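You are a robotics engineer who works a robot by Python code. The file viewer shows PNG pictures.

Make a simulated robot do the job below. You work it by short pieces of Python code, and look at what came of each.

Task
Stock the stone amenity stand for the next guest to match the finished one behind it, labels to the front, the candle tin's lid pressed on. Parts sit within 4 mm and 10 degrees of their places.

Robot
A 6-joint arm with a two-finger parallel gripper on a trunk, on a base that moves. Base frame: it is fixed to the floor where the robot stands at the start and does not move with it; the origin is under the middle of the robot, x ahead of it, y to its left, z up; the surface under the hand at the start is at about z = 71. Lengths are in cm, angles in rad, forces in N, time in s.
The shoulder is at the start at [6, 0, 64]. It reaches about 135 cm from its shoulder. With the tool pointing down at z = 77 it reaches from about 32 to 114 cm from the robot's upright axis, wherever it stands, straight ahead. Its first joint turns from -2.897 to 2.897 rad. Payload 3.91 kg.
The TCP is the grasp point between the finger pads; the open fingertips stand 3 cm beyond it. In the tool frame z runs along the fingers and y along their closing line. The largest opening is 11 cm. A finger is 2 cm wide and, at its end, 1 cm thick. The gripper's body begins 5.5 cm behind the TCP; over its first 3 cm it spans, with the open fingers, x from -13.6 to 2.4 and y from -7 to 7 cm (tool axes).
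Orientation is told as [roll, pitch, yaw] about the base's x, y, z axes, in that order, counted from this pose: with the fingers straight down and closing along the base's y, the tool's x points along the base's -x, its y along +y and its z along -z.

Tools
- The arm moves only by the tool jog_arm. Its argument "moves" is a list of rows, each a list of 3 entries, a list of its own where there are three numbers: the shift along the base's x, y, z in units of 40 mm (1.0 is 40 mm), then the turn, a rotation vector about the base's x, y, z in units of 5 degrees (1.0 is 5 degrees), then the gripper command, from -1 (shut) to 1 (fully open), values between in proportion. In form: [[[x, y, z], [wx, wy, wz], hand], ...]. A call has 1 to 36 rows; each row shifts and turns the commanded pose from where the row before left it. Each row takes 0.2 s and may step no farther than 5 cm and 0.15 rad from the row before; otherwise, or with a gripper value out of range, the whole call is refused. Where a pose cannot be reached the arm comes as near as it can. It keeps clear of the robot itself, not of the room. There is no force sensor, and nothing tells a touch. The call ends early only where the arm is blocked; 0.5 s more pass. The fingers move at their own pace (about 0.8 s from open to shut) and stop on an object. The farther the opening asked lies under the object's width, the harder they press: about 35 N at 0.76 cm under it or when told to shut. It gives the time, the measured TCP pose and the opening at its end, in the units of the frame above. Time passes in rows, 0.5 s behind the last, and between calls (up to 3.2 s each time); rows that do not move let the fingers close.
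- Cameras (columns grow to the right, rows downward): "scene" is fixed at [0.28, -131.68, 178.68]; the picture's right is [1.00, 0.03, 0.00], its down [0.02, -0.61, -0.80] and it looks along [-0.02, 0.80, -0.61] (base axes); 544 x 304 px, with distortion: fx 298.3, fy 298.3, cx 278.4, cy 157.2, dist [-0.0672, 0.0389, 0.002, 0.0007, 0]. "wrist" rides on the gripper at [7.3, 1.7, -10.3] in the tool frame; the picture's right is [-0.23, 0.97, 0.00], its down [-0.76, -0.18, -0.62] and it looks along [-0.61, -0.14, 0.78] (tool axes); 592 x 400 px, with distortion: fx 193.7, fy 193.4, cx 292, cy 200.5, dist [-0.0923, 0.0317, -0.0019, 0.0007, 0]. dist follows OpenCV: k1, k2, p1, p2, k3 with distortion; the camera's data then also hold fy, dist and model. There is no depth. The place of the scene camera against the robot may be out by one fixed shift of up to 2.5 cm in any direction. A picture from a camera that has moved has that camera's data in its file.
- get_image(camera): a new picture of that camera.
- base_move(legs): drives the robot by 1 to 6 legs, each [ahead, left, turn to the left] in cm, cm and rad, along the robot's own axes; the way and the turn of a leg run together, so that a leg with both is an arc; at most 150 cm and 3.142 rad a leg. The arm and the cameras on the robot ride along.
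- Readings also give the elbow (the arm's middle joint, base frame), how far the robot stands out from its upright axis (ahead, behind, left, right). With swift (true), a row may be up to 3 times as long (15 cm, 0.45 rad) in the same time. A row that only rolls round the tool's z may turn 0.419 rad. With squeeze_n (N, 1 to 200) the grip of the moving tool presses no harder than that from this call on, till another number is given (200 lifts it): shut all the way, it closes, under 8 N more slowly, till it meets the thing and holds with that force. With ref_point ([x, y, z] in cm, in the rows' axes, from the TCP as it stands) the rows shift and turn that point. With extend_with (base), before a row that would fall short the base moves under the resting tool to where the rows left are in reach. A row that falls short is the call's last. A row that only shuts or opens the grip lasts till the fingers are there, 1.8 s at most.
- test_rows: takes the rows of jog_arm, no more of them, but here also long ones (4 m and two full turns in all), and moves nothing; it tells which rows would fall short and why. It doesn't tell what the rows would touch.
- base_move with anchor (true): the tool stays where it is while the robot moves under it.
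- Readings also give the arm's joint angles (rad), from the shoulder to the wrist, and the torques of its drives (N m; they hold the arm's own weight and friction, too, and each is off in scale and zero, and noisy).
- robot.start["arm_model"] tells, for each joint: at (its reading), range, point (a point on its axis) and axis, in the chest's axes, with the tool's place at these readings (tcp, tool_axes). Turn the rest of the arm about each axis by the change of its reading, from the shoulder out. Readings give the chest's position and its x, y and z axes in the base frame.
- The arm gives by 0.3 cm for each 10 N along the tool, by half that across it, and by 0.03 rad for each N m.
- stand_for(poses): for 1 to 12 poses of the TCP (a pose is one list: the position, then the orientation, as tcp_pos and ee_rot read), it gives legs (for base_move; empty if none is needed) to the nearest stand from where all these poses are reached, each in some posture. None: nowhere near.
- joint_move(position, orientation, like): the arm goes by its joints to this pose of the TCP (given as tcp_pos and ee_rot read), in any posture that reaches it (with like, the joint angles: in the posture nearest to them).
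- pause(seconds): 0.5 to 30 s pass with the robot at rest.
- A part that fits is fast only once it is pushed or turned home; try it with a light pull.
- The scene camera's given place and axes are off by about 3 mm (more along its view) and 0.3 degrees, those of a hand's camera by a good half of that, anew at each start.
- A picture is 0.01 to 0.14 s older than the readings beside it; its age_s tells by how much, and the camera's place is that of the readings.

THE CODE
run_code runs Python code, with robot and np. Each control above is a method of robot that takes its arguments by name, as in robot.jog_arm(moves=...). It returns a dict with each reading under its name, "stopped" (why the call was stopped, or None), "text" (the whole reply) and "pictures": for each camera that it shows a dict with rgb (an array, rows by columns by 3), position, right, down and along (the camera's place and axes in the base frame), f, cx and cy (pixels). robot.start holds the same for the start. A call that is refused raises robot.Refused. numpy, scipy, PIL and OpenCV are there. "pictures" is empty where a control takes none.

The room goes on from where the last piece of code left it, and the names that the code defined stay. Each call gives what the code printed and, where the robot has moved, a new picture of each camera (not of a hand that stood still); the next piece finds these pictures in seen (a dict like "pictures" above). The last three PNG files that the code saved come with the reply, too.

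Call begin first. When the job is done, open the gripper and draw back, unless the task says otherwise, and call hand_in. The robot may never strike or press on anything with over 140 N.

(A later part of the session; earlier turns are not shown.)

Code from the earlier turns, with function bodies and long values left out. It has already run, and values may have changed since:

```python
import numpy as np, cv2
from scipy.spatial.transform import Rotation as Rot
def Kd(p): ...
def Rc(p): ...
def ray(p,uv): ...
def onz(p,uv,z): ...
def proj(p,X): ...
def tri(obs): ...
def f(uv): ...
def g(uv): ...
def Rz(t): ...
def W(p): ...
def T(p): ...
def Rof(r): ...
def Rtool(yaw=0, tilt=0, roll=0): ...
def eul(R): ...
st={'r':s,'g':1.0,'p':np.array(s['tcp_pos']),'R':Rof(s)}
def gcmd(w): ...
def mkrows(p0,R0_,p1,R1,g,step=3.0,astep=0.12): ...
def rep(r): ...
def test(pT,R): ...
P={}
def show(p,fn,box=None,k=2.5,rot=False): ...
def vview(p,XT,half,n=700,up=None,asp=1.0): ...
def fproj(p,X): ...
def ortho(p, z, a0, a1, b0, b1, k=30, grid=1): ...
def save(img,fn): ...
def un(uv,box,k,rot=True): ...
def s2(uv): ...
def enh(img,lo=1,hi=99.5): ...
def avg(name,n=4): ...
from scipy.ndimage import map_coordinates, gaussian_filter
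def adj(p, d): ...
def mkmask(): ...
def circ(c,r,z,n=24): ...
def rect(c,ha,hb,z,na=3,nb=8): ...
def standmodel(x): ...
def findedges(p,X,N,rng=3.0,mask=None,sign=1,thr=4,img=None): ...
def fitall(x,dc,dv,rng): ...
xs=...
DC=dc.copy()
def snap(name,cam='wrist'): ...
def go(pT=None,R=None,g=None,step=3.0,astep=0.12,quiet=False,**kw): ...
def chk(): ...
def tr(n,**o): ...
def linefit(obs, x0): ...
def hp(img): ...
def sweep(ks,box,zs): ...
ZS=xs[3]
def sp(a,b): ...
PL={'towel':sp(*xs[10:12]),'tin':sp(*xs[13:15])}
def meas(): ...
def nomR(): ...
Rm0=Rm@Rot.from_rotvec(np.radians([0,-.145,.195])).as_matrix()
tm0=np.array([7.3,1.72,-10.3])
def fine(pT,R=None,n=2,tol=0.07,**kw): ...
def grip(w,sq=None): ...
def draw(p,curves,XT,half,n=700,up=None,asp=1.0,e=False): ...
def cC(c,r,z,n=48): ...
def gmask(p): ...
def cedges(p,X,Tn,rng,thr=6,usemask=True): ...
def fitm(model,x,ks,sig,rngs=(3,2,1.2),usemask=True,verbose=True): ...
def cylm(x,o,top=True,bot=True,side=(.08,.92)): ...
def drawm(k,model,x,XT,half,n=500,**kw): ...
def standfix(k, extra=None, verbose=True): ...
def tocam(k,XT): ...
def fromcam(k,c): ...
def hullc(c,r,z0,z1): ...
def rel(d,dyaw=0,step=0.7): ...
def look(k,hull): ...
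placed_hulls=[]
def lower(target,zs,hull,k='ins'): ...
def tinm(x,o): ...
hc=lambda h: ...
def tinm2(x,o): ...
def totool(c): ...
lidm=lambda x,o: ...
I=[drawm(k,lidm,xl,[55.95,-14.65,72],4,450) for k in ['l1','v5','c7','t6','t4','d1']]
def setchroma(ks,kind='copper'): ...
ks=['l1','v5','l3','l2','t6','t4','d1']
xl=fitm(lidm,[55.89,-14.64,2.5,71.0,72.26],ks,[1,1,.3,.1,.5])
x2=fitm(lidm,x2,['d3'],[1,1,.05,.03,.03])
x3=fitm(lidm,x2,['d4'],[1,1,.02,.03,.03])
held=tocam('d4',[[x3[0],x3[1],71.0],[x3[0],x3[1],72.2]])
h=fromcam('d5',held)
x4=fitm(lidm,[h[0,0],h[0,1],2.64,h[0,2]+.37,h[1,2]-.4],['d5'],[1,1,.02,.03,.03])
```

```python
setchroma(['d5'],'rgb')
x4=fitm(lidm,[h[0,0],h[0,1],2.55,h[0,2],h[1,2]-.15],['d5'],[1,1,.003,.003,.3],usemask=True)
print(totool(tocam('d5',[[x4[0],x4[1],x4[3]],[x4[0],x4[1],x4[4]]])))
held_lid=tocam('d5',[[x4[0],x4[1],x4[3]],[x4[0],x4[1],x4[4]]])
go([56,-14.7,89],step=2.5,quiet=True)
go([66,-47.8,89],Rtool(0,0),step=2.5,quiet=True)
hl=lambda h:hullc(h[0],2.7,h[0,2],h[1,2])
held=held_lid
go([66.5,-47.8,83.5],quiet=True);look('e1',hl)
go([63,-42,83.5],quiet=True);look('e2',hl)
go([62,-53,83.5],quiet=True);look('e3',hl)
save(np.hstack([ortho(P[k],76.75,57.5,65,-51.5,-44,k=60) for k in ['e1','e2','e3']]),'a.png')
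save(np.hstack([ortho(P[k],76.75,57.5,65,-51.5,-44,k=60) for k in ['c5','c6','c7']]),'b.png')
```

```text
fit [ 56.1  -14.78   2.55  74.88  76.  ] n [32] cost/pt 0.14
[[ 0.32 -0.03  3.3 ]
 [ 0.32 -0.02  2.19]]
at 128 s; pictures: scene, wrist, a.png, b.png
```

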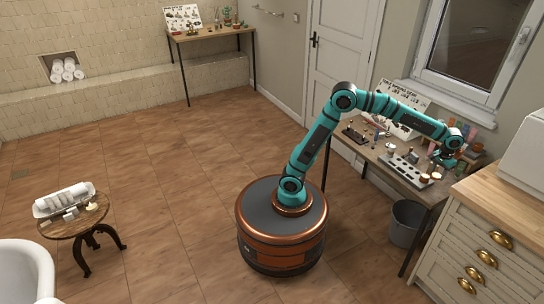

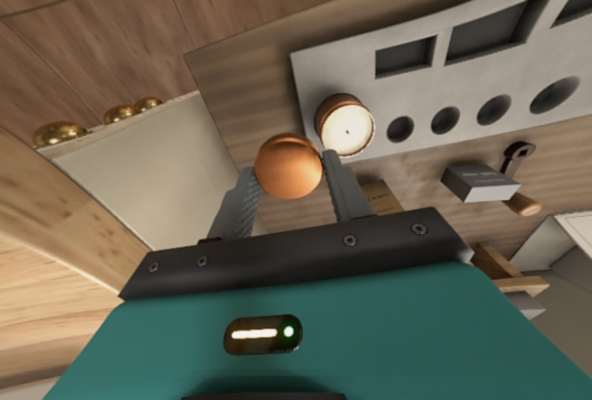

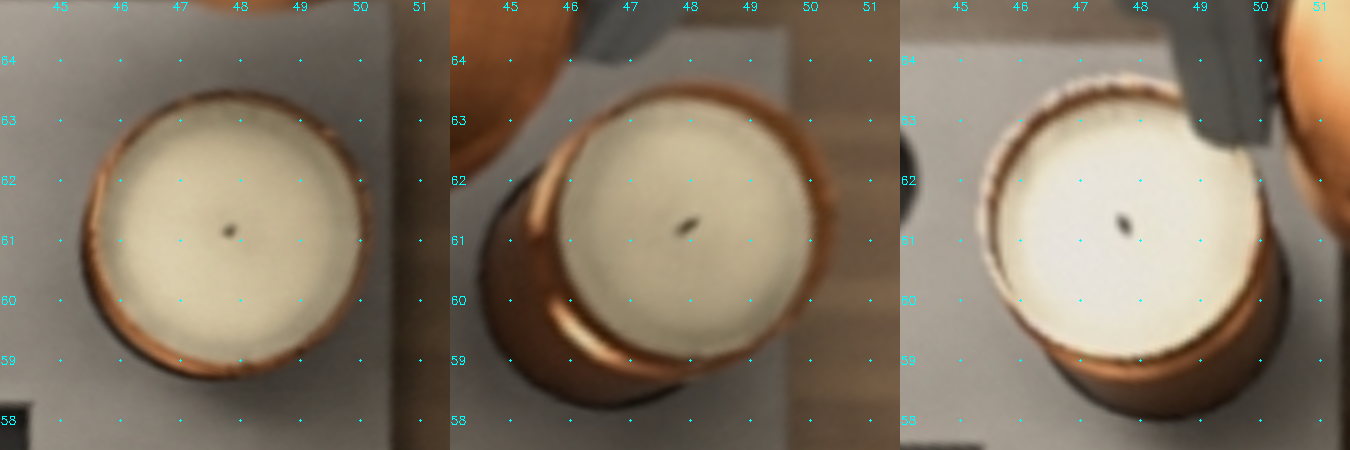

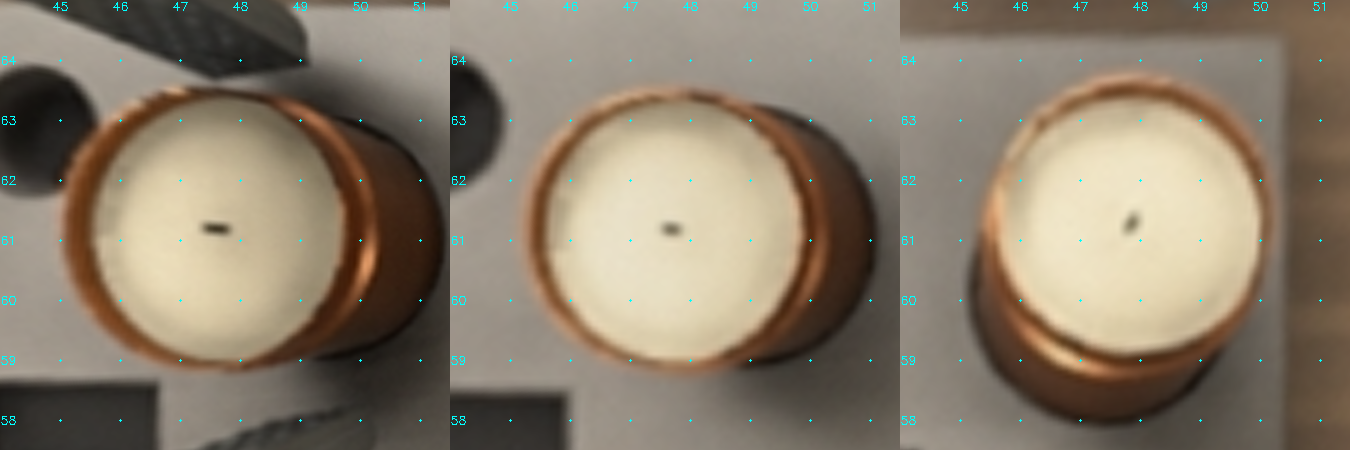

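```python
TIN=np.array([61.18,-47.80])
fine([TIN[0]+.32,TIN[1],82.0],Rtool(0,0),step=1.5)
h=lower(TIN,[77.9,77.5],hl)
x4=fitm(lidm,[h[0,0],h[0,1],2.55,h[0,2],h[1,2]],['ins'],[1,1,.003,.003,.003]);print(h)
save(draw(P['ins'],[lidm(x4,T(P['ins']['position']))[0],T(standmodel(xs)[0]),cC(TIN,2.35,73.6)],[*TIN,76],6,900),'a.png')
```

```text
t 130.6 at [ 61.62 -47.72  82.08] err [0.12 0.08 0.08] rerr [-0.19 -0.14  0.06] w 5.09 it 2
z 77.9 -> off [-0.05 -0.13] z 78.07 top off [-0.05 -0.13] w 5.09 tq [-1.54, -38.49, -0.87, -17.42, -0.23, -0.32, 0.15]
z 77.5 -> off [0.04 0.04] z 77.46 top off [0.04 0.05] w 5.09 tq [-1.65, -38.89, -1.14, -16.79, -0.08, -0.2, 0.08]
fit [ 61.19 -47.83   2.55  77.46  78.57] n [20] cost/pt 0.60
[[ 61.22 -47.76  77.46]
 [ 61.22 -47.75  78.57]]
at 133 s; pictures: scene, wrist, a.png
```

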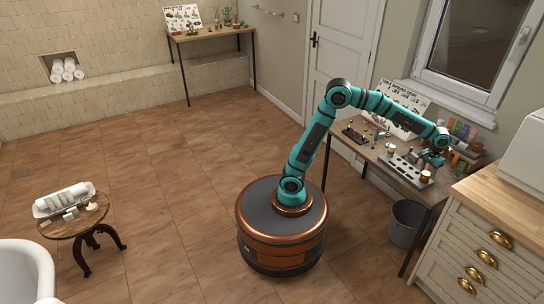

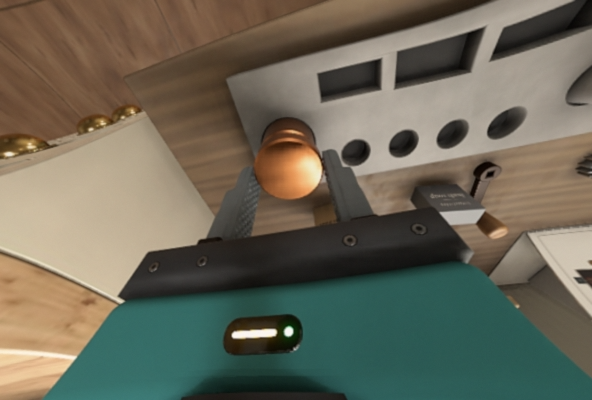

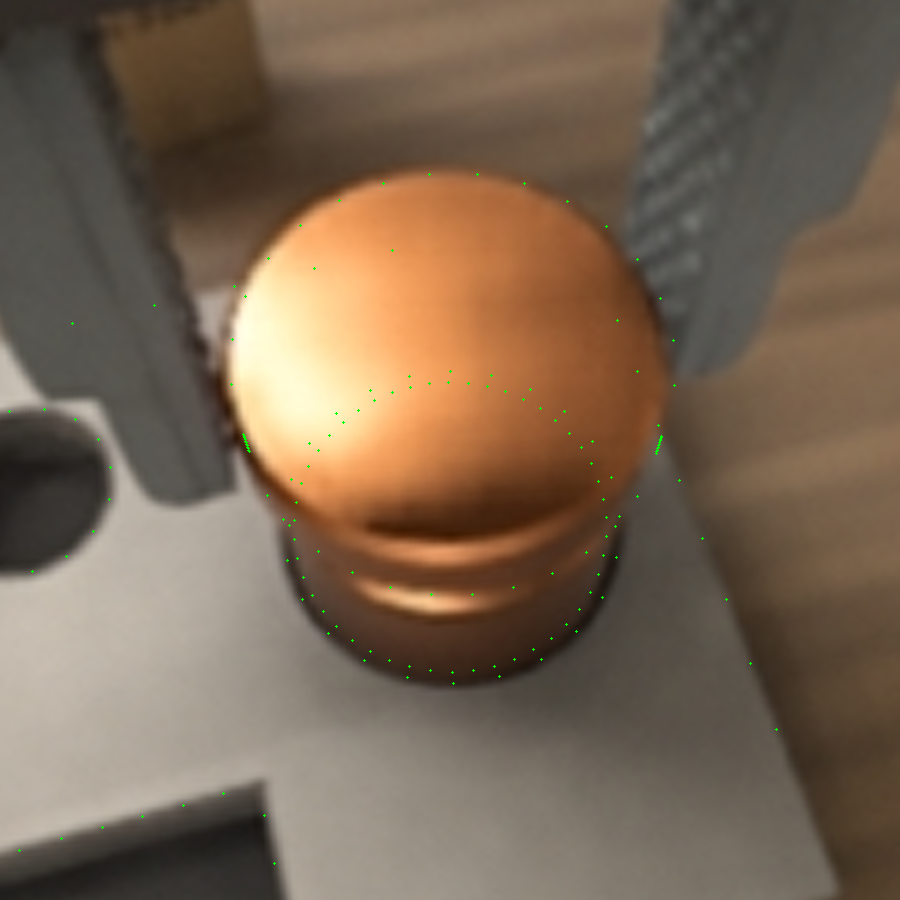

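```python
I=[]
for i in range(5):
    d=np.clip(TIN-h[0,:2],-.08,.08)*0.6
    rel([d[0],d[1],-.33],step=.33);h=look('ins',hl)
    print(i,'cmdz %.2f'%T(st['p'])[2],'off',h[0,:2]-TIN,'z %.2f'%h[0,2],'top',h[1,:2]-TIN,st['r']['grip_width'],st['r']['joint torques'])
    I.append(draw(P['ins'],[lidm([h[0,0],h[0,1],2.55,h[0,2],h[1,2]],T(P['ins']['position']))[0]],[*TIN,76],4.5,480))
    if T(st['p'])[2]-3.3<h[0,2]-0.6: break
while len(I)<6: I.append(I[0]*0)
save(np.vstack([np.hstack(I[:3]),np.hstack(I[3:])]),'a.png')
```

```text
0 cmdz 80.29 off [-0.    0.03] z 77.17 top [-0.01  0.04] 5.09 [-0.57, -37.62, -0.45, -17.65, -0.21, -0.19, 0.13]
1 cmdz 79.96 off [-0.01  0.02] z 76.91 top [-0.01  0.03] 5.09 [-1.0, -36.51, -1.19, -14.76, -0.02, 0.12, 0.12]
2 cmdz 79.63 off [0.03 0.02] z 76.52 top [0.03 0.03] 5.09 [-2.12, -37.89, -0.78, -16.97, 0.02, -0.14, 0.19]
3 cmdz 79.30 off [0.04 0.  ] z 76.38 top [0.04 0.01] 5.09 [-0.55, -35.12, -1.4, -15.79, -0.16, -0.03, 0.03]
4 cmdz 78.97 off [ 0.01 -0.01] z 76.14 top [0.01 0.  ] 5.1 [-0.72, -33.08, -1.21, -12.85, -0.26, -0.27, -0.05]
at 137 s; pictures: scene, wrist, a.png
```

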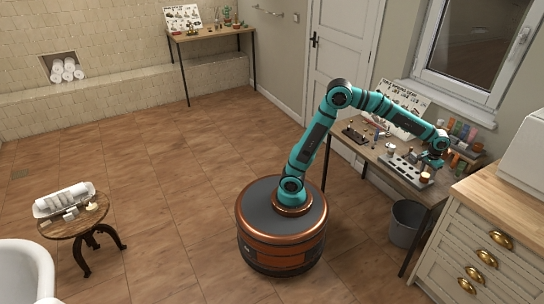

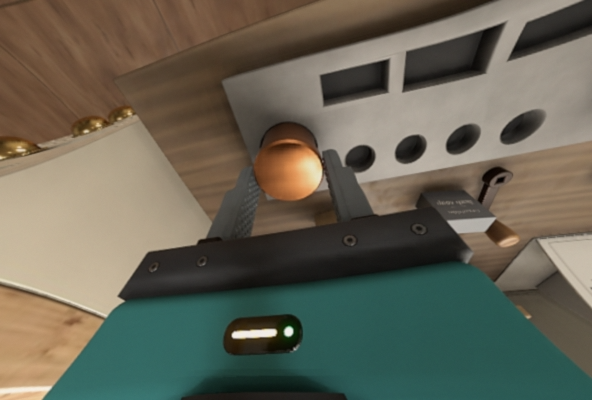

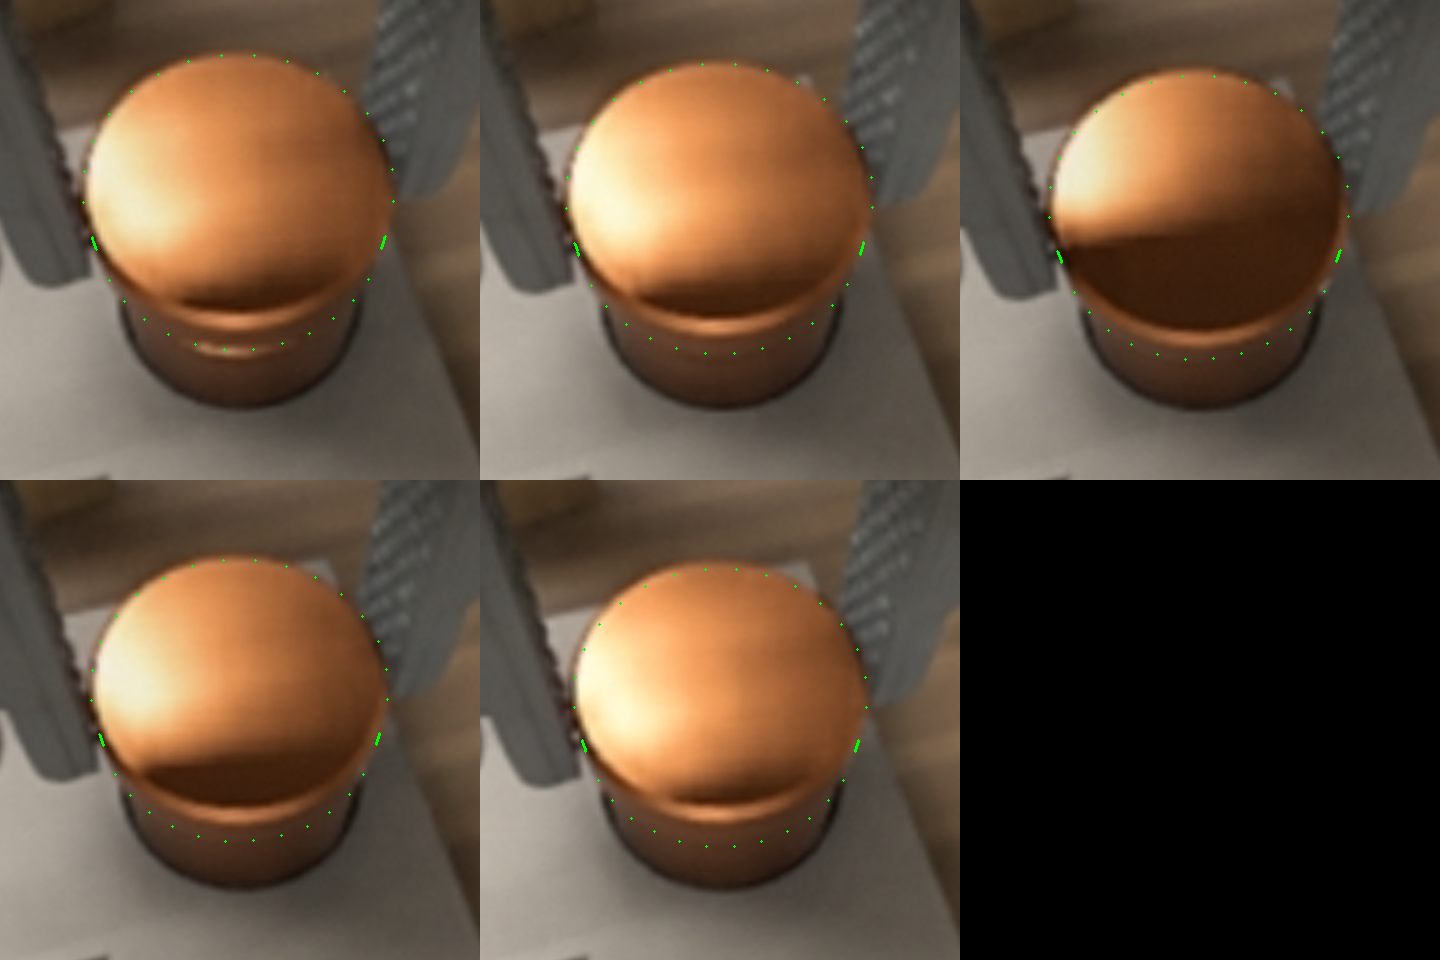

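```python
grip(6.8)
rel([0,0,3.5],step=1.5)
snap('f1');standfix('f1',placed_hulls)
go([57,-47.8,84],Rtool(0,30),quiet=True);snap('f2');standfix('f2',placed_hulls)
lidtop=lambda x,o:cylm(x,o,bot=False,side=(.3,.7))
xl2=fitm(lidtop,[*TIN,2.55,76.3,77.35],['f1','f2'],[1,1,.003,.03,.5])
A=[drawm(k,lidtop,xl2,[*TIN,76],4.5,480) for k in['f1','f2']]
grip(0,200)
fine([TIN[0],TIN[1],81.3],Rtool(0,0),step=1.5)
for i in range(6):
    rel([0,0,-.4],step=.4);p,_=meas();print('cmd %.2f'%T(st['p'])[2],T(p),st['r']['joint torques'])
    if T(p)[2]-T(st['p'])[2]>1.1: break
snap('f3');A.append(draw(P['f3'],[],[*TIN,76],4.5,480))
save(np.hstack(A),'a.png')
```

```text
t 137.6 tcpT [ 61.31 -47.88  79.04] err [-0.01 -0.03  0.07] rerr [-0.17 -0.06 -0.03] w 6.81 stop None
standfix [-0.01  0.02  0.06  0.12 -0.08  0.04] n 153 cost/pt 0.44
standfix [ 0.05 -0.01 -0.09  0.04 -0.12  0.06] n 138 cost/pt 0.33
fit [ 61.36 -47.87   2.55  76.3   77.48] n [30, 31] cost/pt 0.49
t 141.5 tcpT [ 56.98 -47.82  84.1 ] err [-0.02 -0.02  0.1 ] rerr [ 0.1  -0.08 -0.21] w 0.0 stop None
t 144.6 at [ 61.26 -47.8   81.23] err [ 0.08 -0.   -0.07] rerr [-0.16 -0.03 -0.07] w 0.0 it 2
cmd 80.90 [ 61.14 -47.87  80.84] [-1.74, -38.95, -1.01, -17.57, -0.09, -0.22, 0.05]
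cmd 80.50 [ 61.15 -47.93  80.66] [-2.13, -33.83, -1.15, -14.41, 0.02, -0.08, 0.04]
cmd 80.10 [ 61.15 -47.91  80.65] [-2.72, -28.69, -0.67, -11.39, 0.23, -0.15, 0.11]
cmd 79.70 [ 61.14 -47.91  80.7 ] [-2.36, -24.15, -1.54, -6.45, 0.19, 0.12, 0.16]
cmd 79.30 [ 61.16 -47.91  80.69] [-2.72, -15.79, -1.27, -2.64, 0.58, -0.24, 0.03]
at 148 s; pictures: scene, wrist, a.png
```

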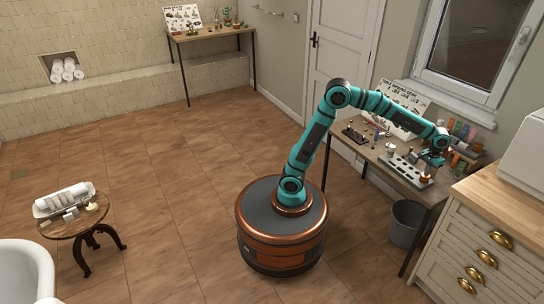

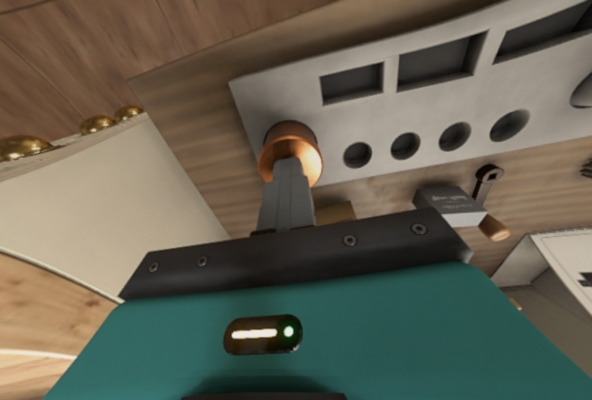

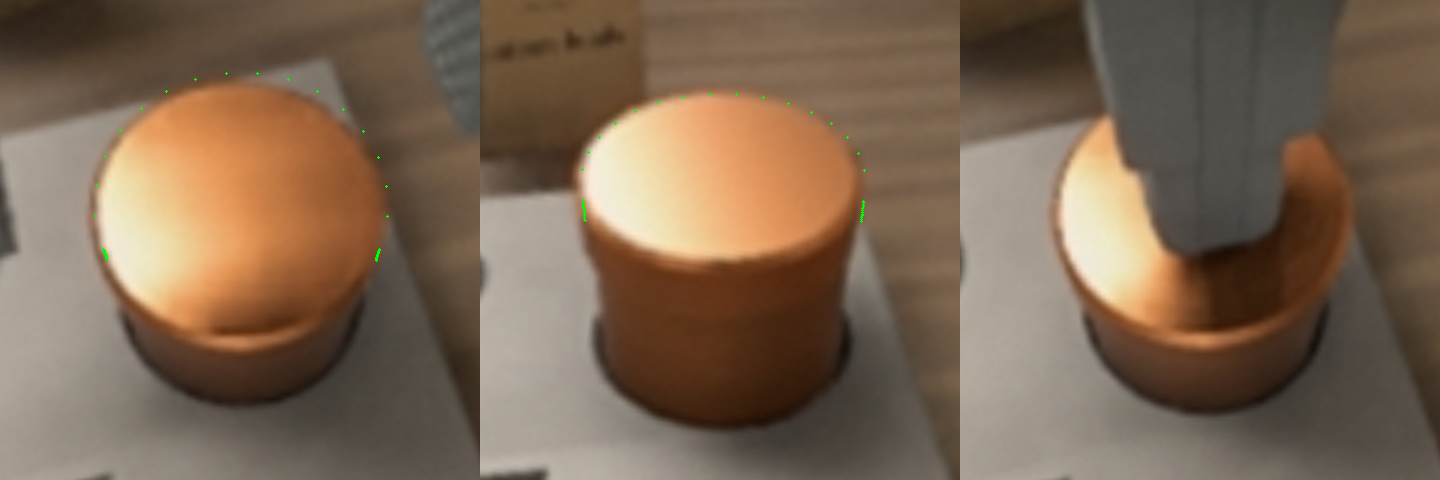

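```python
for i in range(2):
    rel([0,0,-.3],step=.3);p,_=meas();print('cmd %.2f'%T(st['p'])[2],T(p),st['r']['joint torques'])
rel([0,0,2.4],step=.6);rel([0,0,3],step=1.5)
grip(8)
go([55,-47.8,82],Rtool(0,45),quiet=True);snap('f4');standfix('f4',placed_hulls)
go([58,-43,84],Rtool(-30,25),quiet=True);snap('f5');standfix('f5',placed_hulls)
def rings(c,r,zs,o):
    d=o[:2]-c;ph=np.arctan2(d[1],d[0]);t=ph+np.linspace(-1.5,1.5,15)
    return [np.c_[c[0]+r*np.cos(t),c[1]+r*np.sin(t),np.full(15,z)] for z in zs]
save(np.hstack([draw(P[k],[cC(TIN,2.55,77.5,24)]+rings(TIN,2.55,[76.3],T(P[k]['position'])),[*TIN,75.5],4,700,e=True) for k in['f4','f5']]),'a.png')
save(np.hstack([draw(P[k],[],[96.5,-50,84.5],4,500,e=True) for k in['w3','w4','r1']]),'b.png')
```

```text
cmd 79.00 [ 61.16 -47.91  80.69] [-3.67, -10.6, -0.95, 0.37, 0.59, -0.64, 0.09]
cmd 78.70 [ 61.21 -47.83  80.61] [-2.64, -5.92, -0.68, 6.0, 0.54, -0.1, 0.08]
t 152.9 tcpT [ 61.13 -47.84  84.06] err [-0.05 -0.04 -0.04] rerr [-0.11  0.11 -0.09] w 8.03 stop None
standfix [-0.06  0.06 -0.1   0.11 -0.1   0.08] n 131 cost/pt 0.23
standfix [ 0.04 -0.1   0.05 -0.09 -0.06 -0.04] n 108 cost/pt 0.50
at 157 s; pictures: scene, wrist, a.png, b.png
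```

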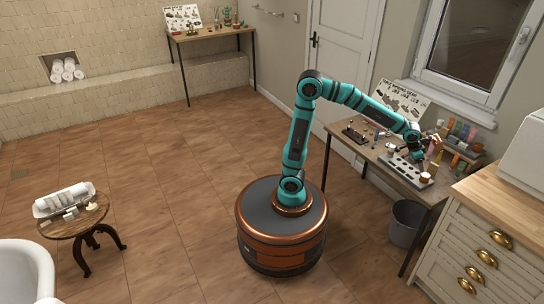

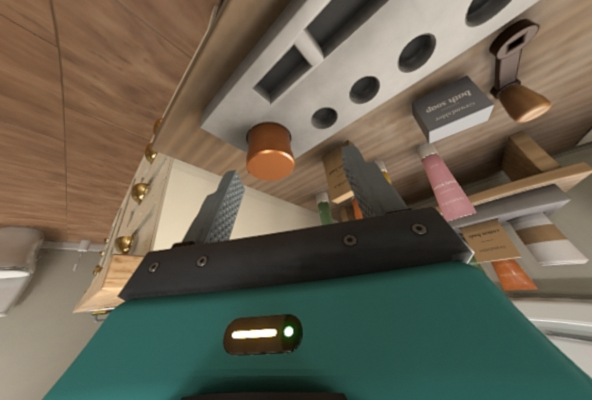

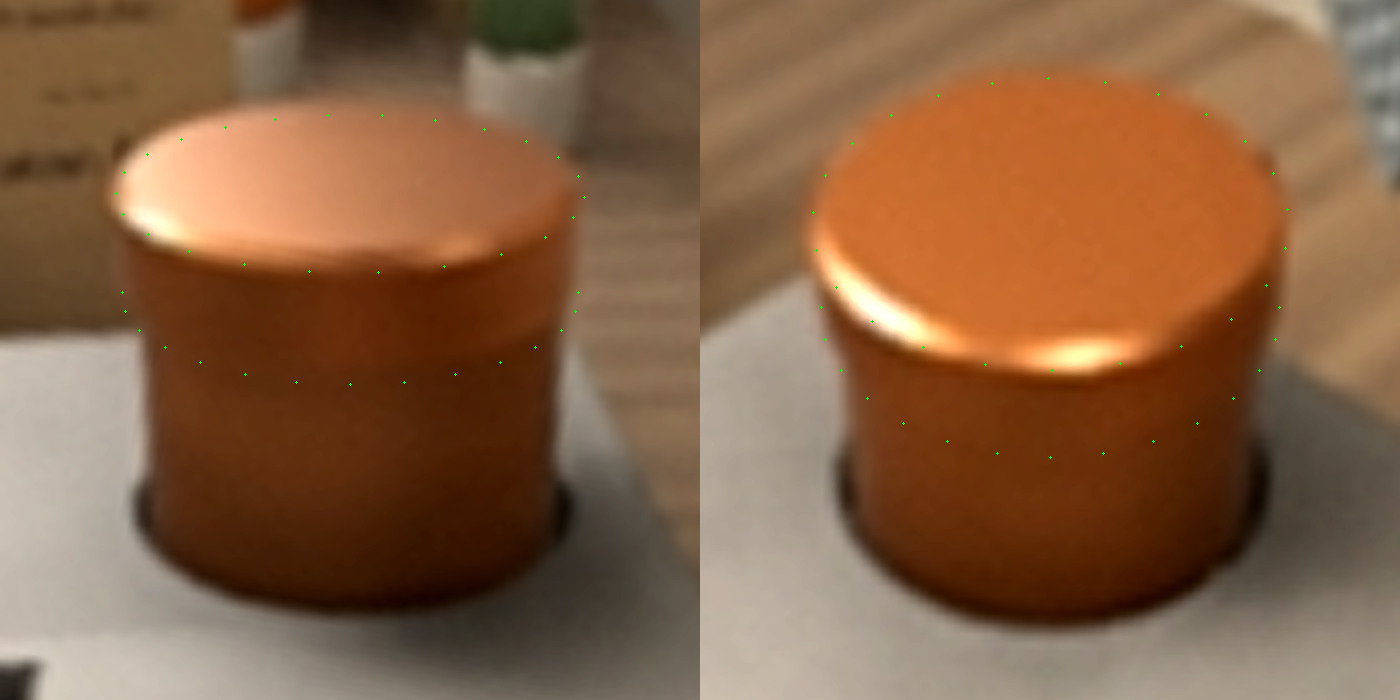

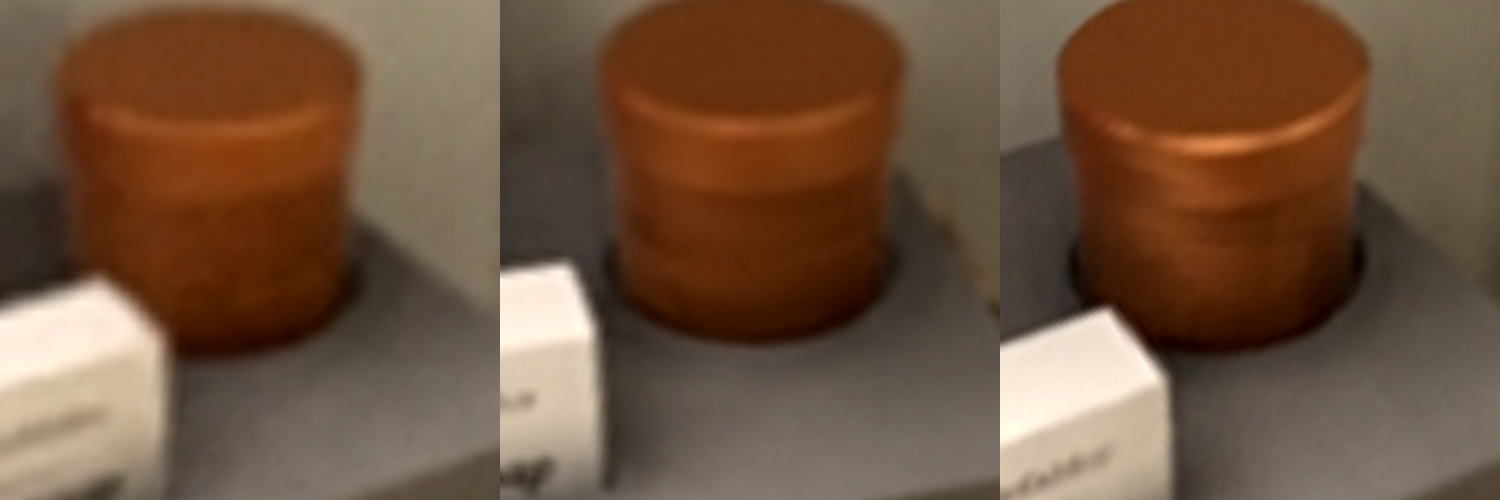

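```python
def pocketm(x,o):
    d=o[:2]-x[:2];ph=np.arctan2(d[1],d[0]);t=ph+np.linspace(-1.75,1.75,24)
    X=np.c_[x[0]+2.53*np.cos(t),x[1]+2.53*np.sin(t),np.full(len(t),x[2])];Tn=np.c_[-np.sin(t),np.cos(t),0*t]
    X2,T2=cylm([x[0],x[1],2.53,x[2]+x[3]-1.1,x[2]+x[3]],o,bot=False,side=(.3,.7))
    X3,T3=cylm([x[0],x[1],2.35,x[2]+.8,x[2]+2.4],o,bot=False,top=False)
    return np.vstack([X,X2,X3]),np.vstack([Tn,T2,T3])
V={k:vview(P[k],[96.5,-50,84.5],4,500) for k in['w3','w4','r1']}
X,e=tri([(V['w3'],(208,62)),(V['w4'],(252,56)),(V['r1'],(213,66))]);X=T(X);print(X,e)
xr=fitm(pocketm,[X[0],X[1],X[2]-4,4],['w3','w4','r1'],[1,1,1,1])
for k in['w3','w4','r1']: fitm(pocketm,xr,[k],[.2,.2,.2,1])
xm=fitm(pocketm,[*TIN,73.58,4],['f4','f5','f2'],[1,1,1,1])
for k in['f4','f5','f2']: fitm(pocketm,xm,[k],[.2,.2,.2,1])
A=[draw(P[k],[pocketm(xr,T(P[k]['position']))[0]]+rings(xr[:2],2.55,[xr[2]+2.85],T(P[k]['position'])),[*xr[:2],xr[2]+2],4,500,e=True) for k in['w3','w4','r1']]
B=[draw(P[k],[pocketm(xm,T(P[k]['position']))[0]]+rings(xm[:2],2.55,[xm[2]+2.85],T(P[k]['position'])),[*xm[:2],xm[2]+2],4,500,e=True) for k in['f4','f5','f2']]
save(np.vstack([np.hstack(A),np.hstack(B)]),'a.png')
```

```text
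[ 98.7  -50.45  86.75] [array([4.1, 3.4]), array([-3.6,  3.4]), array([-1.1, -7.4])]
fit [ 98.84 -50.52  82.66   3.98] n [78, 82, 81] cost/pt 0.65
fit [ 98.86 -50.44  82.59   4.09] n [78] cost/pt 0.30
fit [ 99.25 -50.6   82.38   4.22] n [85] cost/pt 0.49
fit [ 98.77 -50.5   82.56   4.1 ] n [85] cost/pt 0.35
fit [ 61.15 -47.8   73.58   4.06] n [84, 87, 76] cost/pt 0.45
fit [ 61.1  -47.81  73.6    4.09] n [83] cost/pt 0.44
fit [ 61.08 -47.7   73.75   3.94] n [86] cost/pt 0.36
fit [ 61.01 -47.78  73.76   3.94] n [78] cost/pt 0.35
at 157 s; pictures: a.png
```

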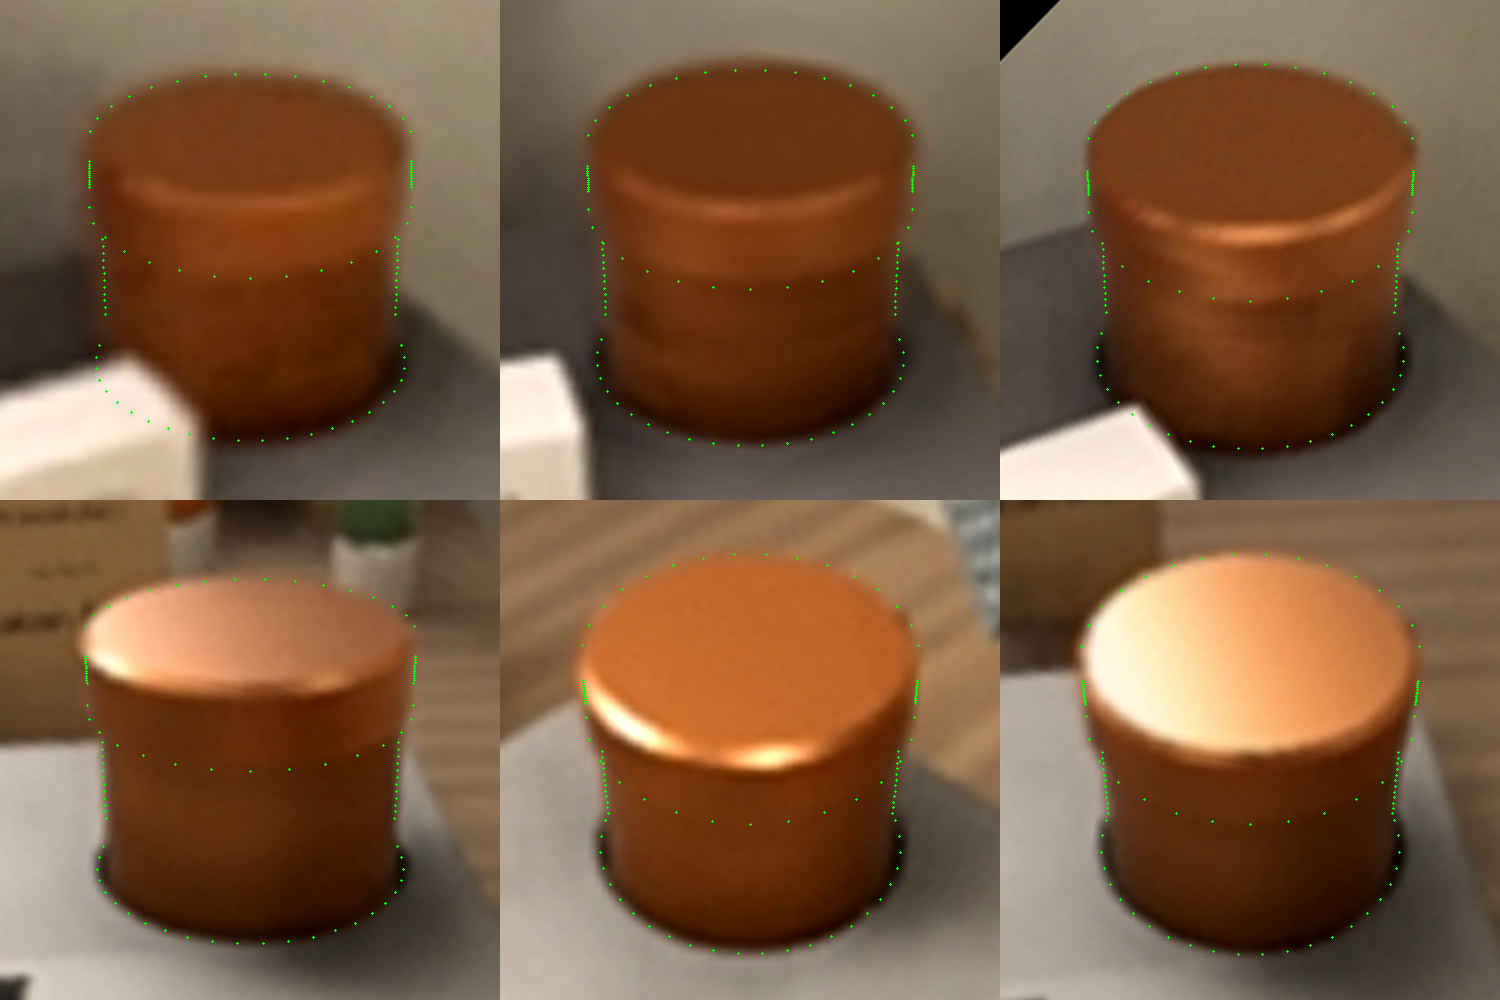

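```python
go([61.15,-47.8,84],Rtool(0,0),g=gcmd(7),quiet=True)
fine([61.15,-47.8,79.75],step=1.0)
grip(0,9)
held=tocam('d5',[[0,0,0]])*0
snap('g0');standfix('g0',placed_hulls)
held=tocam('g0',[[61.15,-47.8,76.45],[61.15,-47.8,77.6]]);print(totool(held))
rel([0,0,.85],step=.3);h=look('g1',hl);print(h,st['r']['grip_width'],st['r']['joint torques'])
save(np.hstack([draw(P[k],[],[*TIN,76],4,700,e=True) for k in['g0','g1']]),'a.png')
```

```text
t 160.4 at [ 61.1  -47.79  79.74] err [-0.05  0.01 -0.01] rerr [ 0.06 -0.16  0.21] w 6.99 it 1
t 162.3 tcpT [ 61.1  -47.77  79.72] err [-0.05  0.03 -0.03] rerr [-0.06  0.06  0.37] w 5.15 stop None
standfix [-0.04  0.03  0.02  0.12 -0.12  0.15] n 144 cost/pt 0.67
[[-0.   -0.07  3.31]
 [-0.   -0.07  2.16]]
[[ 61.22 -47.84  77.08]
 [ 61.23 -47.84  78.23]] 5.15 [-0.71, -39.55, -0.92, -18.24, -0.18, -0.14, 0.01]
at 163 s; pictures: scene, wrist, a.png
```

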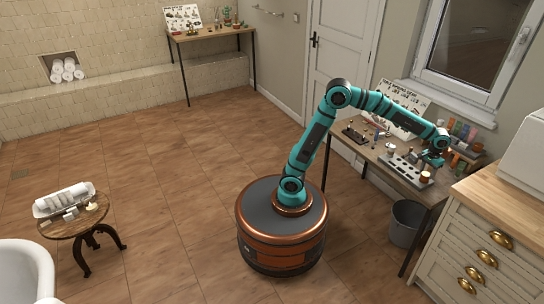

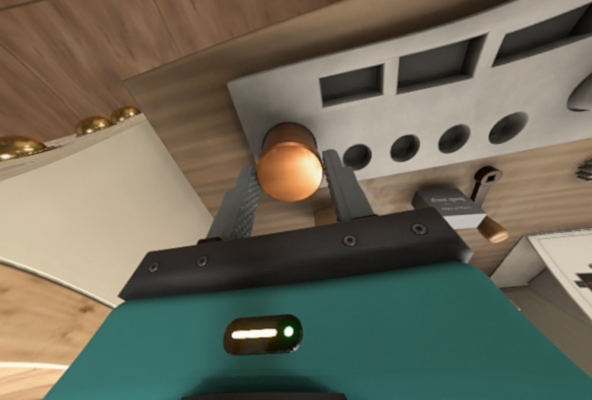

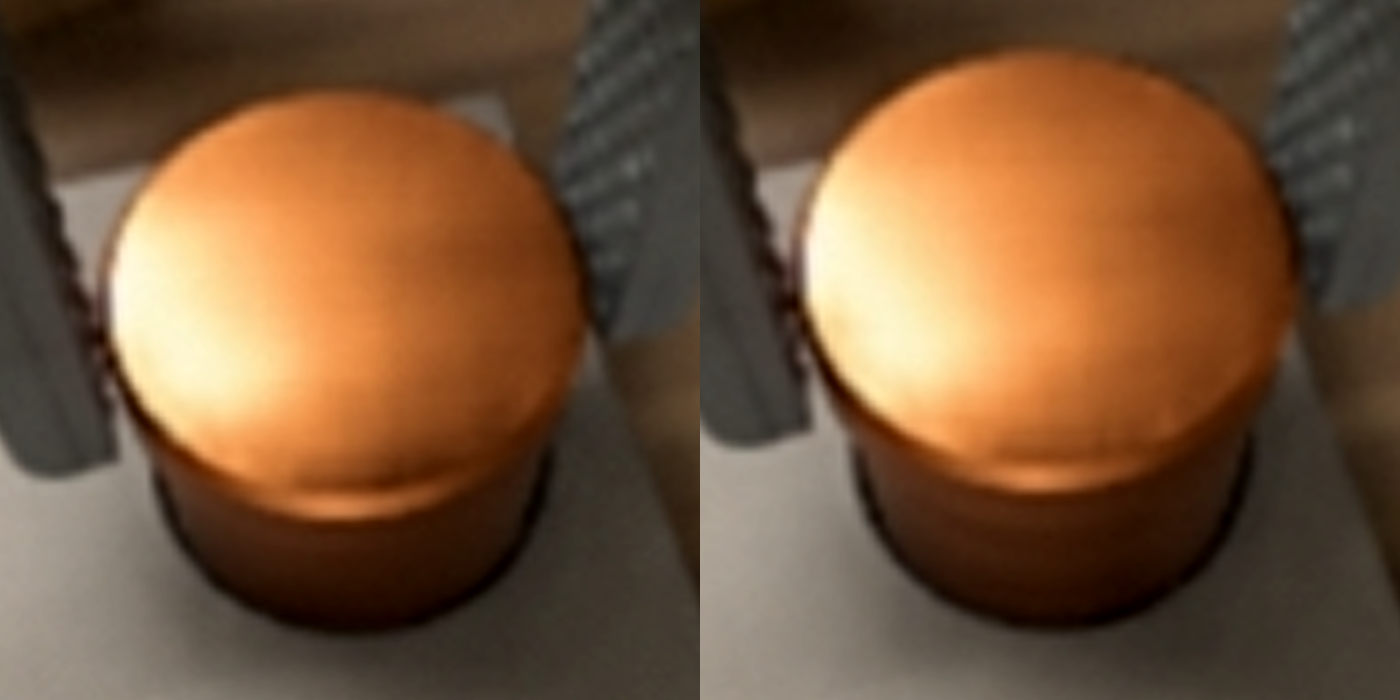

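```python
rel([-.04,0.02,.45],step=.3);h=look('g2',hl);print(h,st['r']['grip_width'],st['r']['joint torques'])
h=lower(np.array([61.18,-47.81]),[76.9,76.35],hl)
save(np.hstack([draw(P[k],[],[*TIN,76],4,700,e=True) for k in['g2','ins']]),'a.png')
```

```text
[[ 61.15 -47.83  77.65]
 [ 61.16 -47.84  78.8 ]] 5.15 [-1.66, -39.41, -1.11, -18.07, -0.21, -0.18, 0.19]
z 76.9 -> off [ 0.04 -0.02] z 76.94 top off [ 0.05 -0.02] w 5.15 tq [-1.99, -39.63, -0.74, -17.44, -0.2, -0.2, 0.17]
z 76.35 -> off [ 0.02 -0.03] z 76.51 top off [ 0.02 -0.04] w 5.15 tq [-0.6, -38.07, -1.15, -16.3, -0.08, -0.12, 0.11]
at 166 s; pictures: scene, wrist, a.png
```

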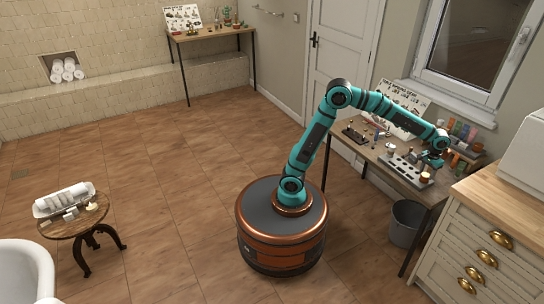

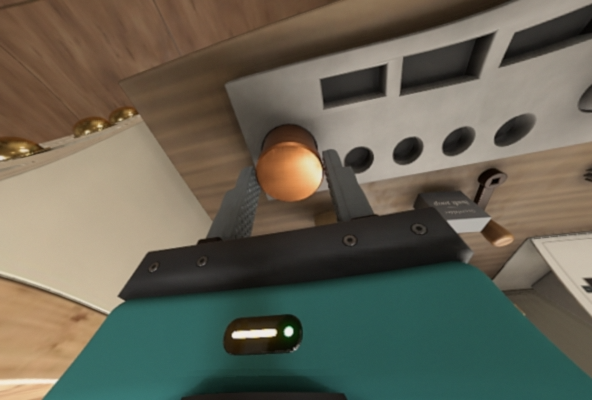

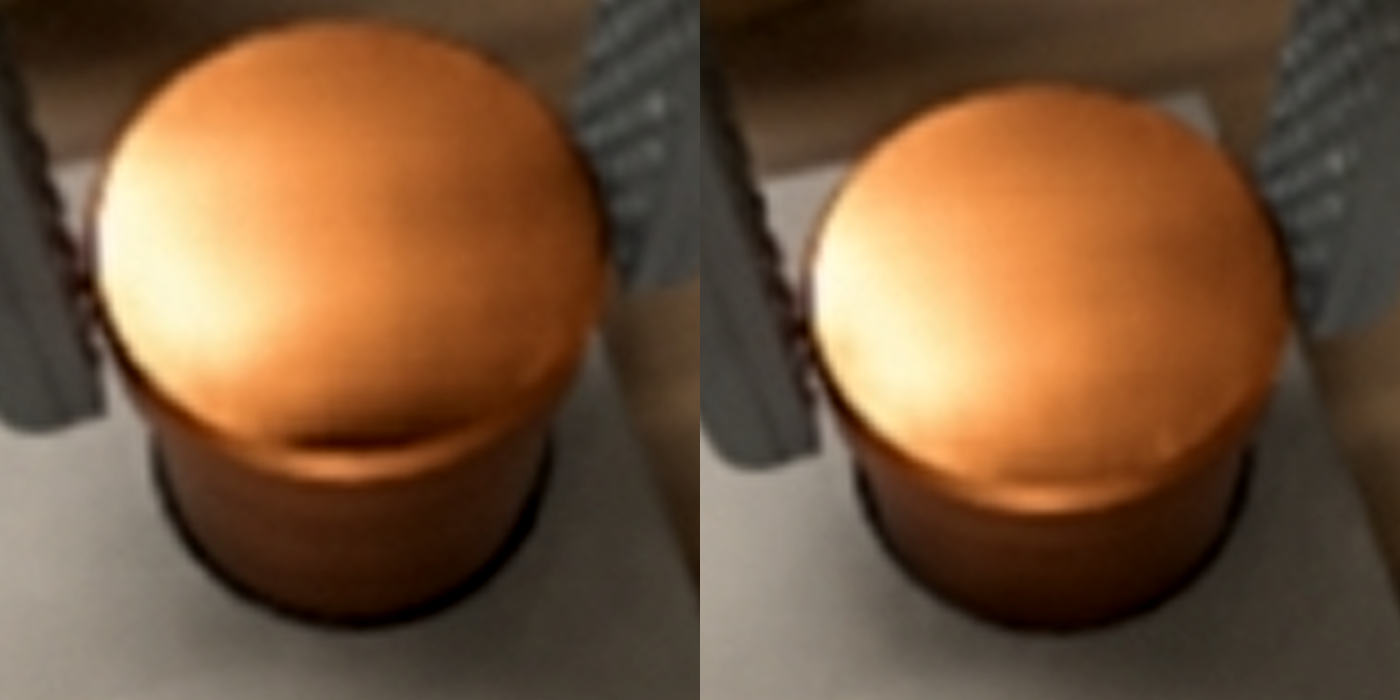

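```python
rel([0,0,-.12]);grip(7);rel([0,0,6],step=2)
def boxm(x,o,bot=True):
    a,b,yw,L,Th,z0,z1=x[:7];R=Rz(np.radians(yw));c=np.array([a,b,0]);ol=(o-c)@R
    X=[];Tn=[]
    def seg(p,q,n):
        p=np.array(p,float);q=np.array(q,float)
        for u in np.linspace(.15,.85,n): X.append(p+u*(q-p));Tn.append((q-p)/np.linalg.norm(q-p))
    h,l=Th/2,L/2
    for sg in(1,-1):
        seg([sg*h,-l,z1],[sg*h,l,z1],10);seg([-h,sg*l,z1],[h,sg*l,z1],4)
    vis=BV.get(tuple(np.round(o,3)))
    if vis is None:
        vis=([sg for sg in(1,-1) if sg*ol[0]>h+1.2],[sg for sg in(1,-1) if sg*ol[1]>l+1.2]);BV[tuple(np.round(o,3))]=vis
    for s1 in(1,-1):
        for s2_ in(1,-1):
            if s1 in vis[0] or s2_ in vis[1]: seg([s1*h,s2_*l,z0 if bot else max(z0,ZS+.1)],[s1*h,s2_*l,z1],7)
    if bot:
        for sg in vis[0]: seg([sg*h,-l,z0],[sg*h,l,z0],8)
        for sg in vis[1]: seg([-h,sg*l,z0],[h,sg*l,z0],4)
    return np.array(X)@R.T+c,np.array(Tn)@R.T
BX={}
for n,x,ks in [('white',[72.8,-3.42,74.7,4.55,1.8,71.05,75.35],['l2','l3','v5','t6','v3','d1']),('grey',[72.65,-30.9,-9,5.5,2.15,71.05,76.05],['v2','v5','l2','t4','t6','v3']),('tan',[72.1,-44.5,8.5,4.95,1.4,71.05,78.6],['v2','v4','r1','r2','c7','v3'])]:
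    BV={};BX[n]=fitm(boxm,x,ks,[1,1,10,.3,.3,.1,.5],rngs=(2,1.5,1))
    I=[drawm(k,boxm,BX[n],[x[0],x[1],(x[5]+x[6])/2],5,400) for k in ks]
    save(np.vstack([np.hstack(I[:3]),np.hstack(I[3:])]),n+'.png')
```

```text
t 167.0 tcpT [ 61.04 -47.77  79.54] err [-0.06 -0.03 -0.05] rerr [-0.06  0.06  0.25] w 7.03 stop None
fit [72.86 -3.37 74.2   4.66  1.91 71.24 75.36] n [57, 55, 56, 0, 49, 52] cost/pt 0.35
fit [ 72.6  -30.9   -8.37   5.55   2.26  71.11  76.03] n [58, 43, 53, 46, 46, 44] cost/pt 0.15
fit [ 72.11 -44.45   8.45   4.96   1.47  71.17  78.65] n [49, 56, 46, 21, 24, 58] cost/pt 0.33
at 168 s; pictures: scene, wrist, white.png, grey.png, tan.png
```

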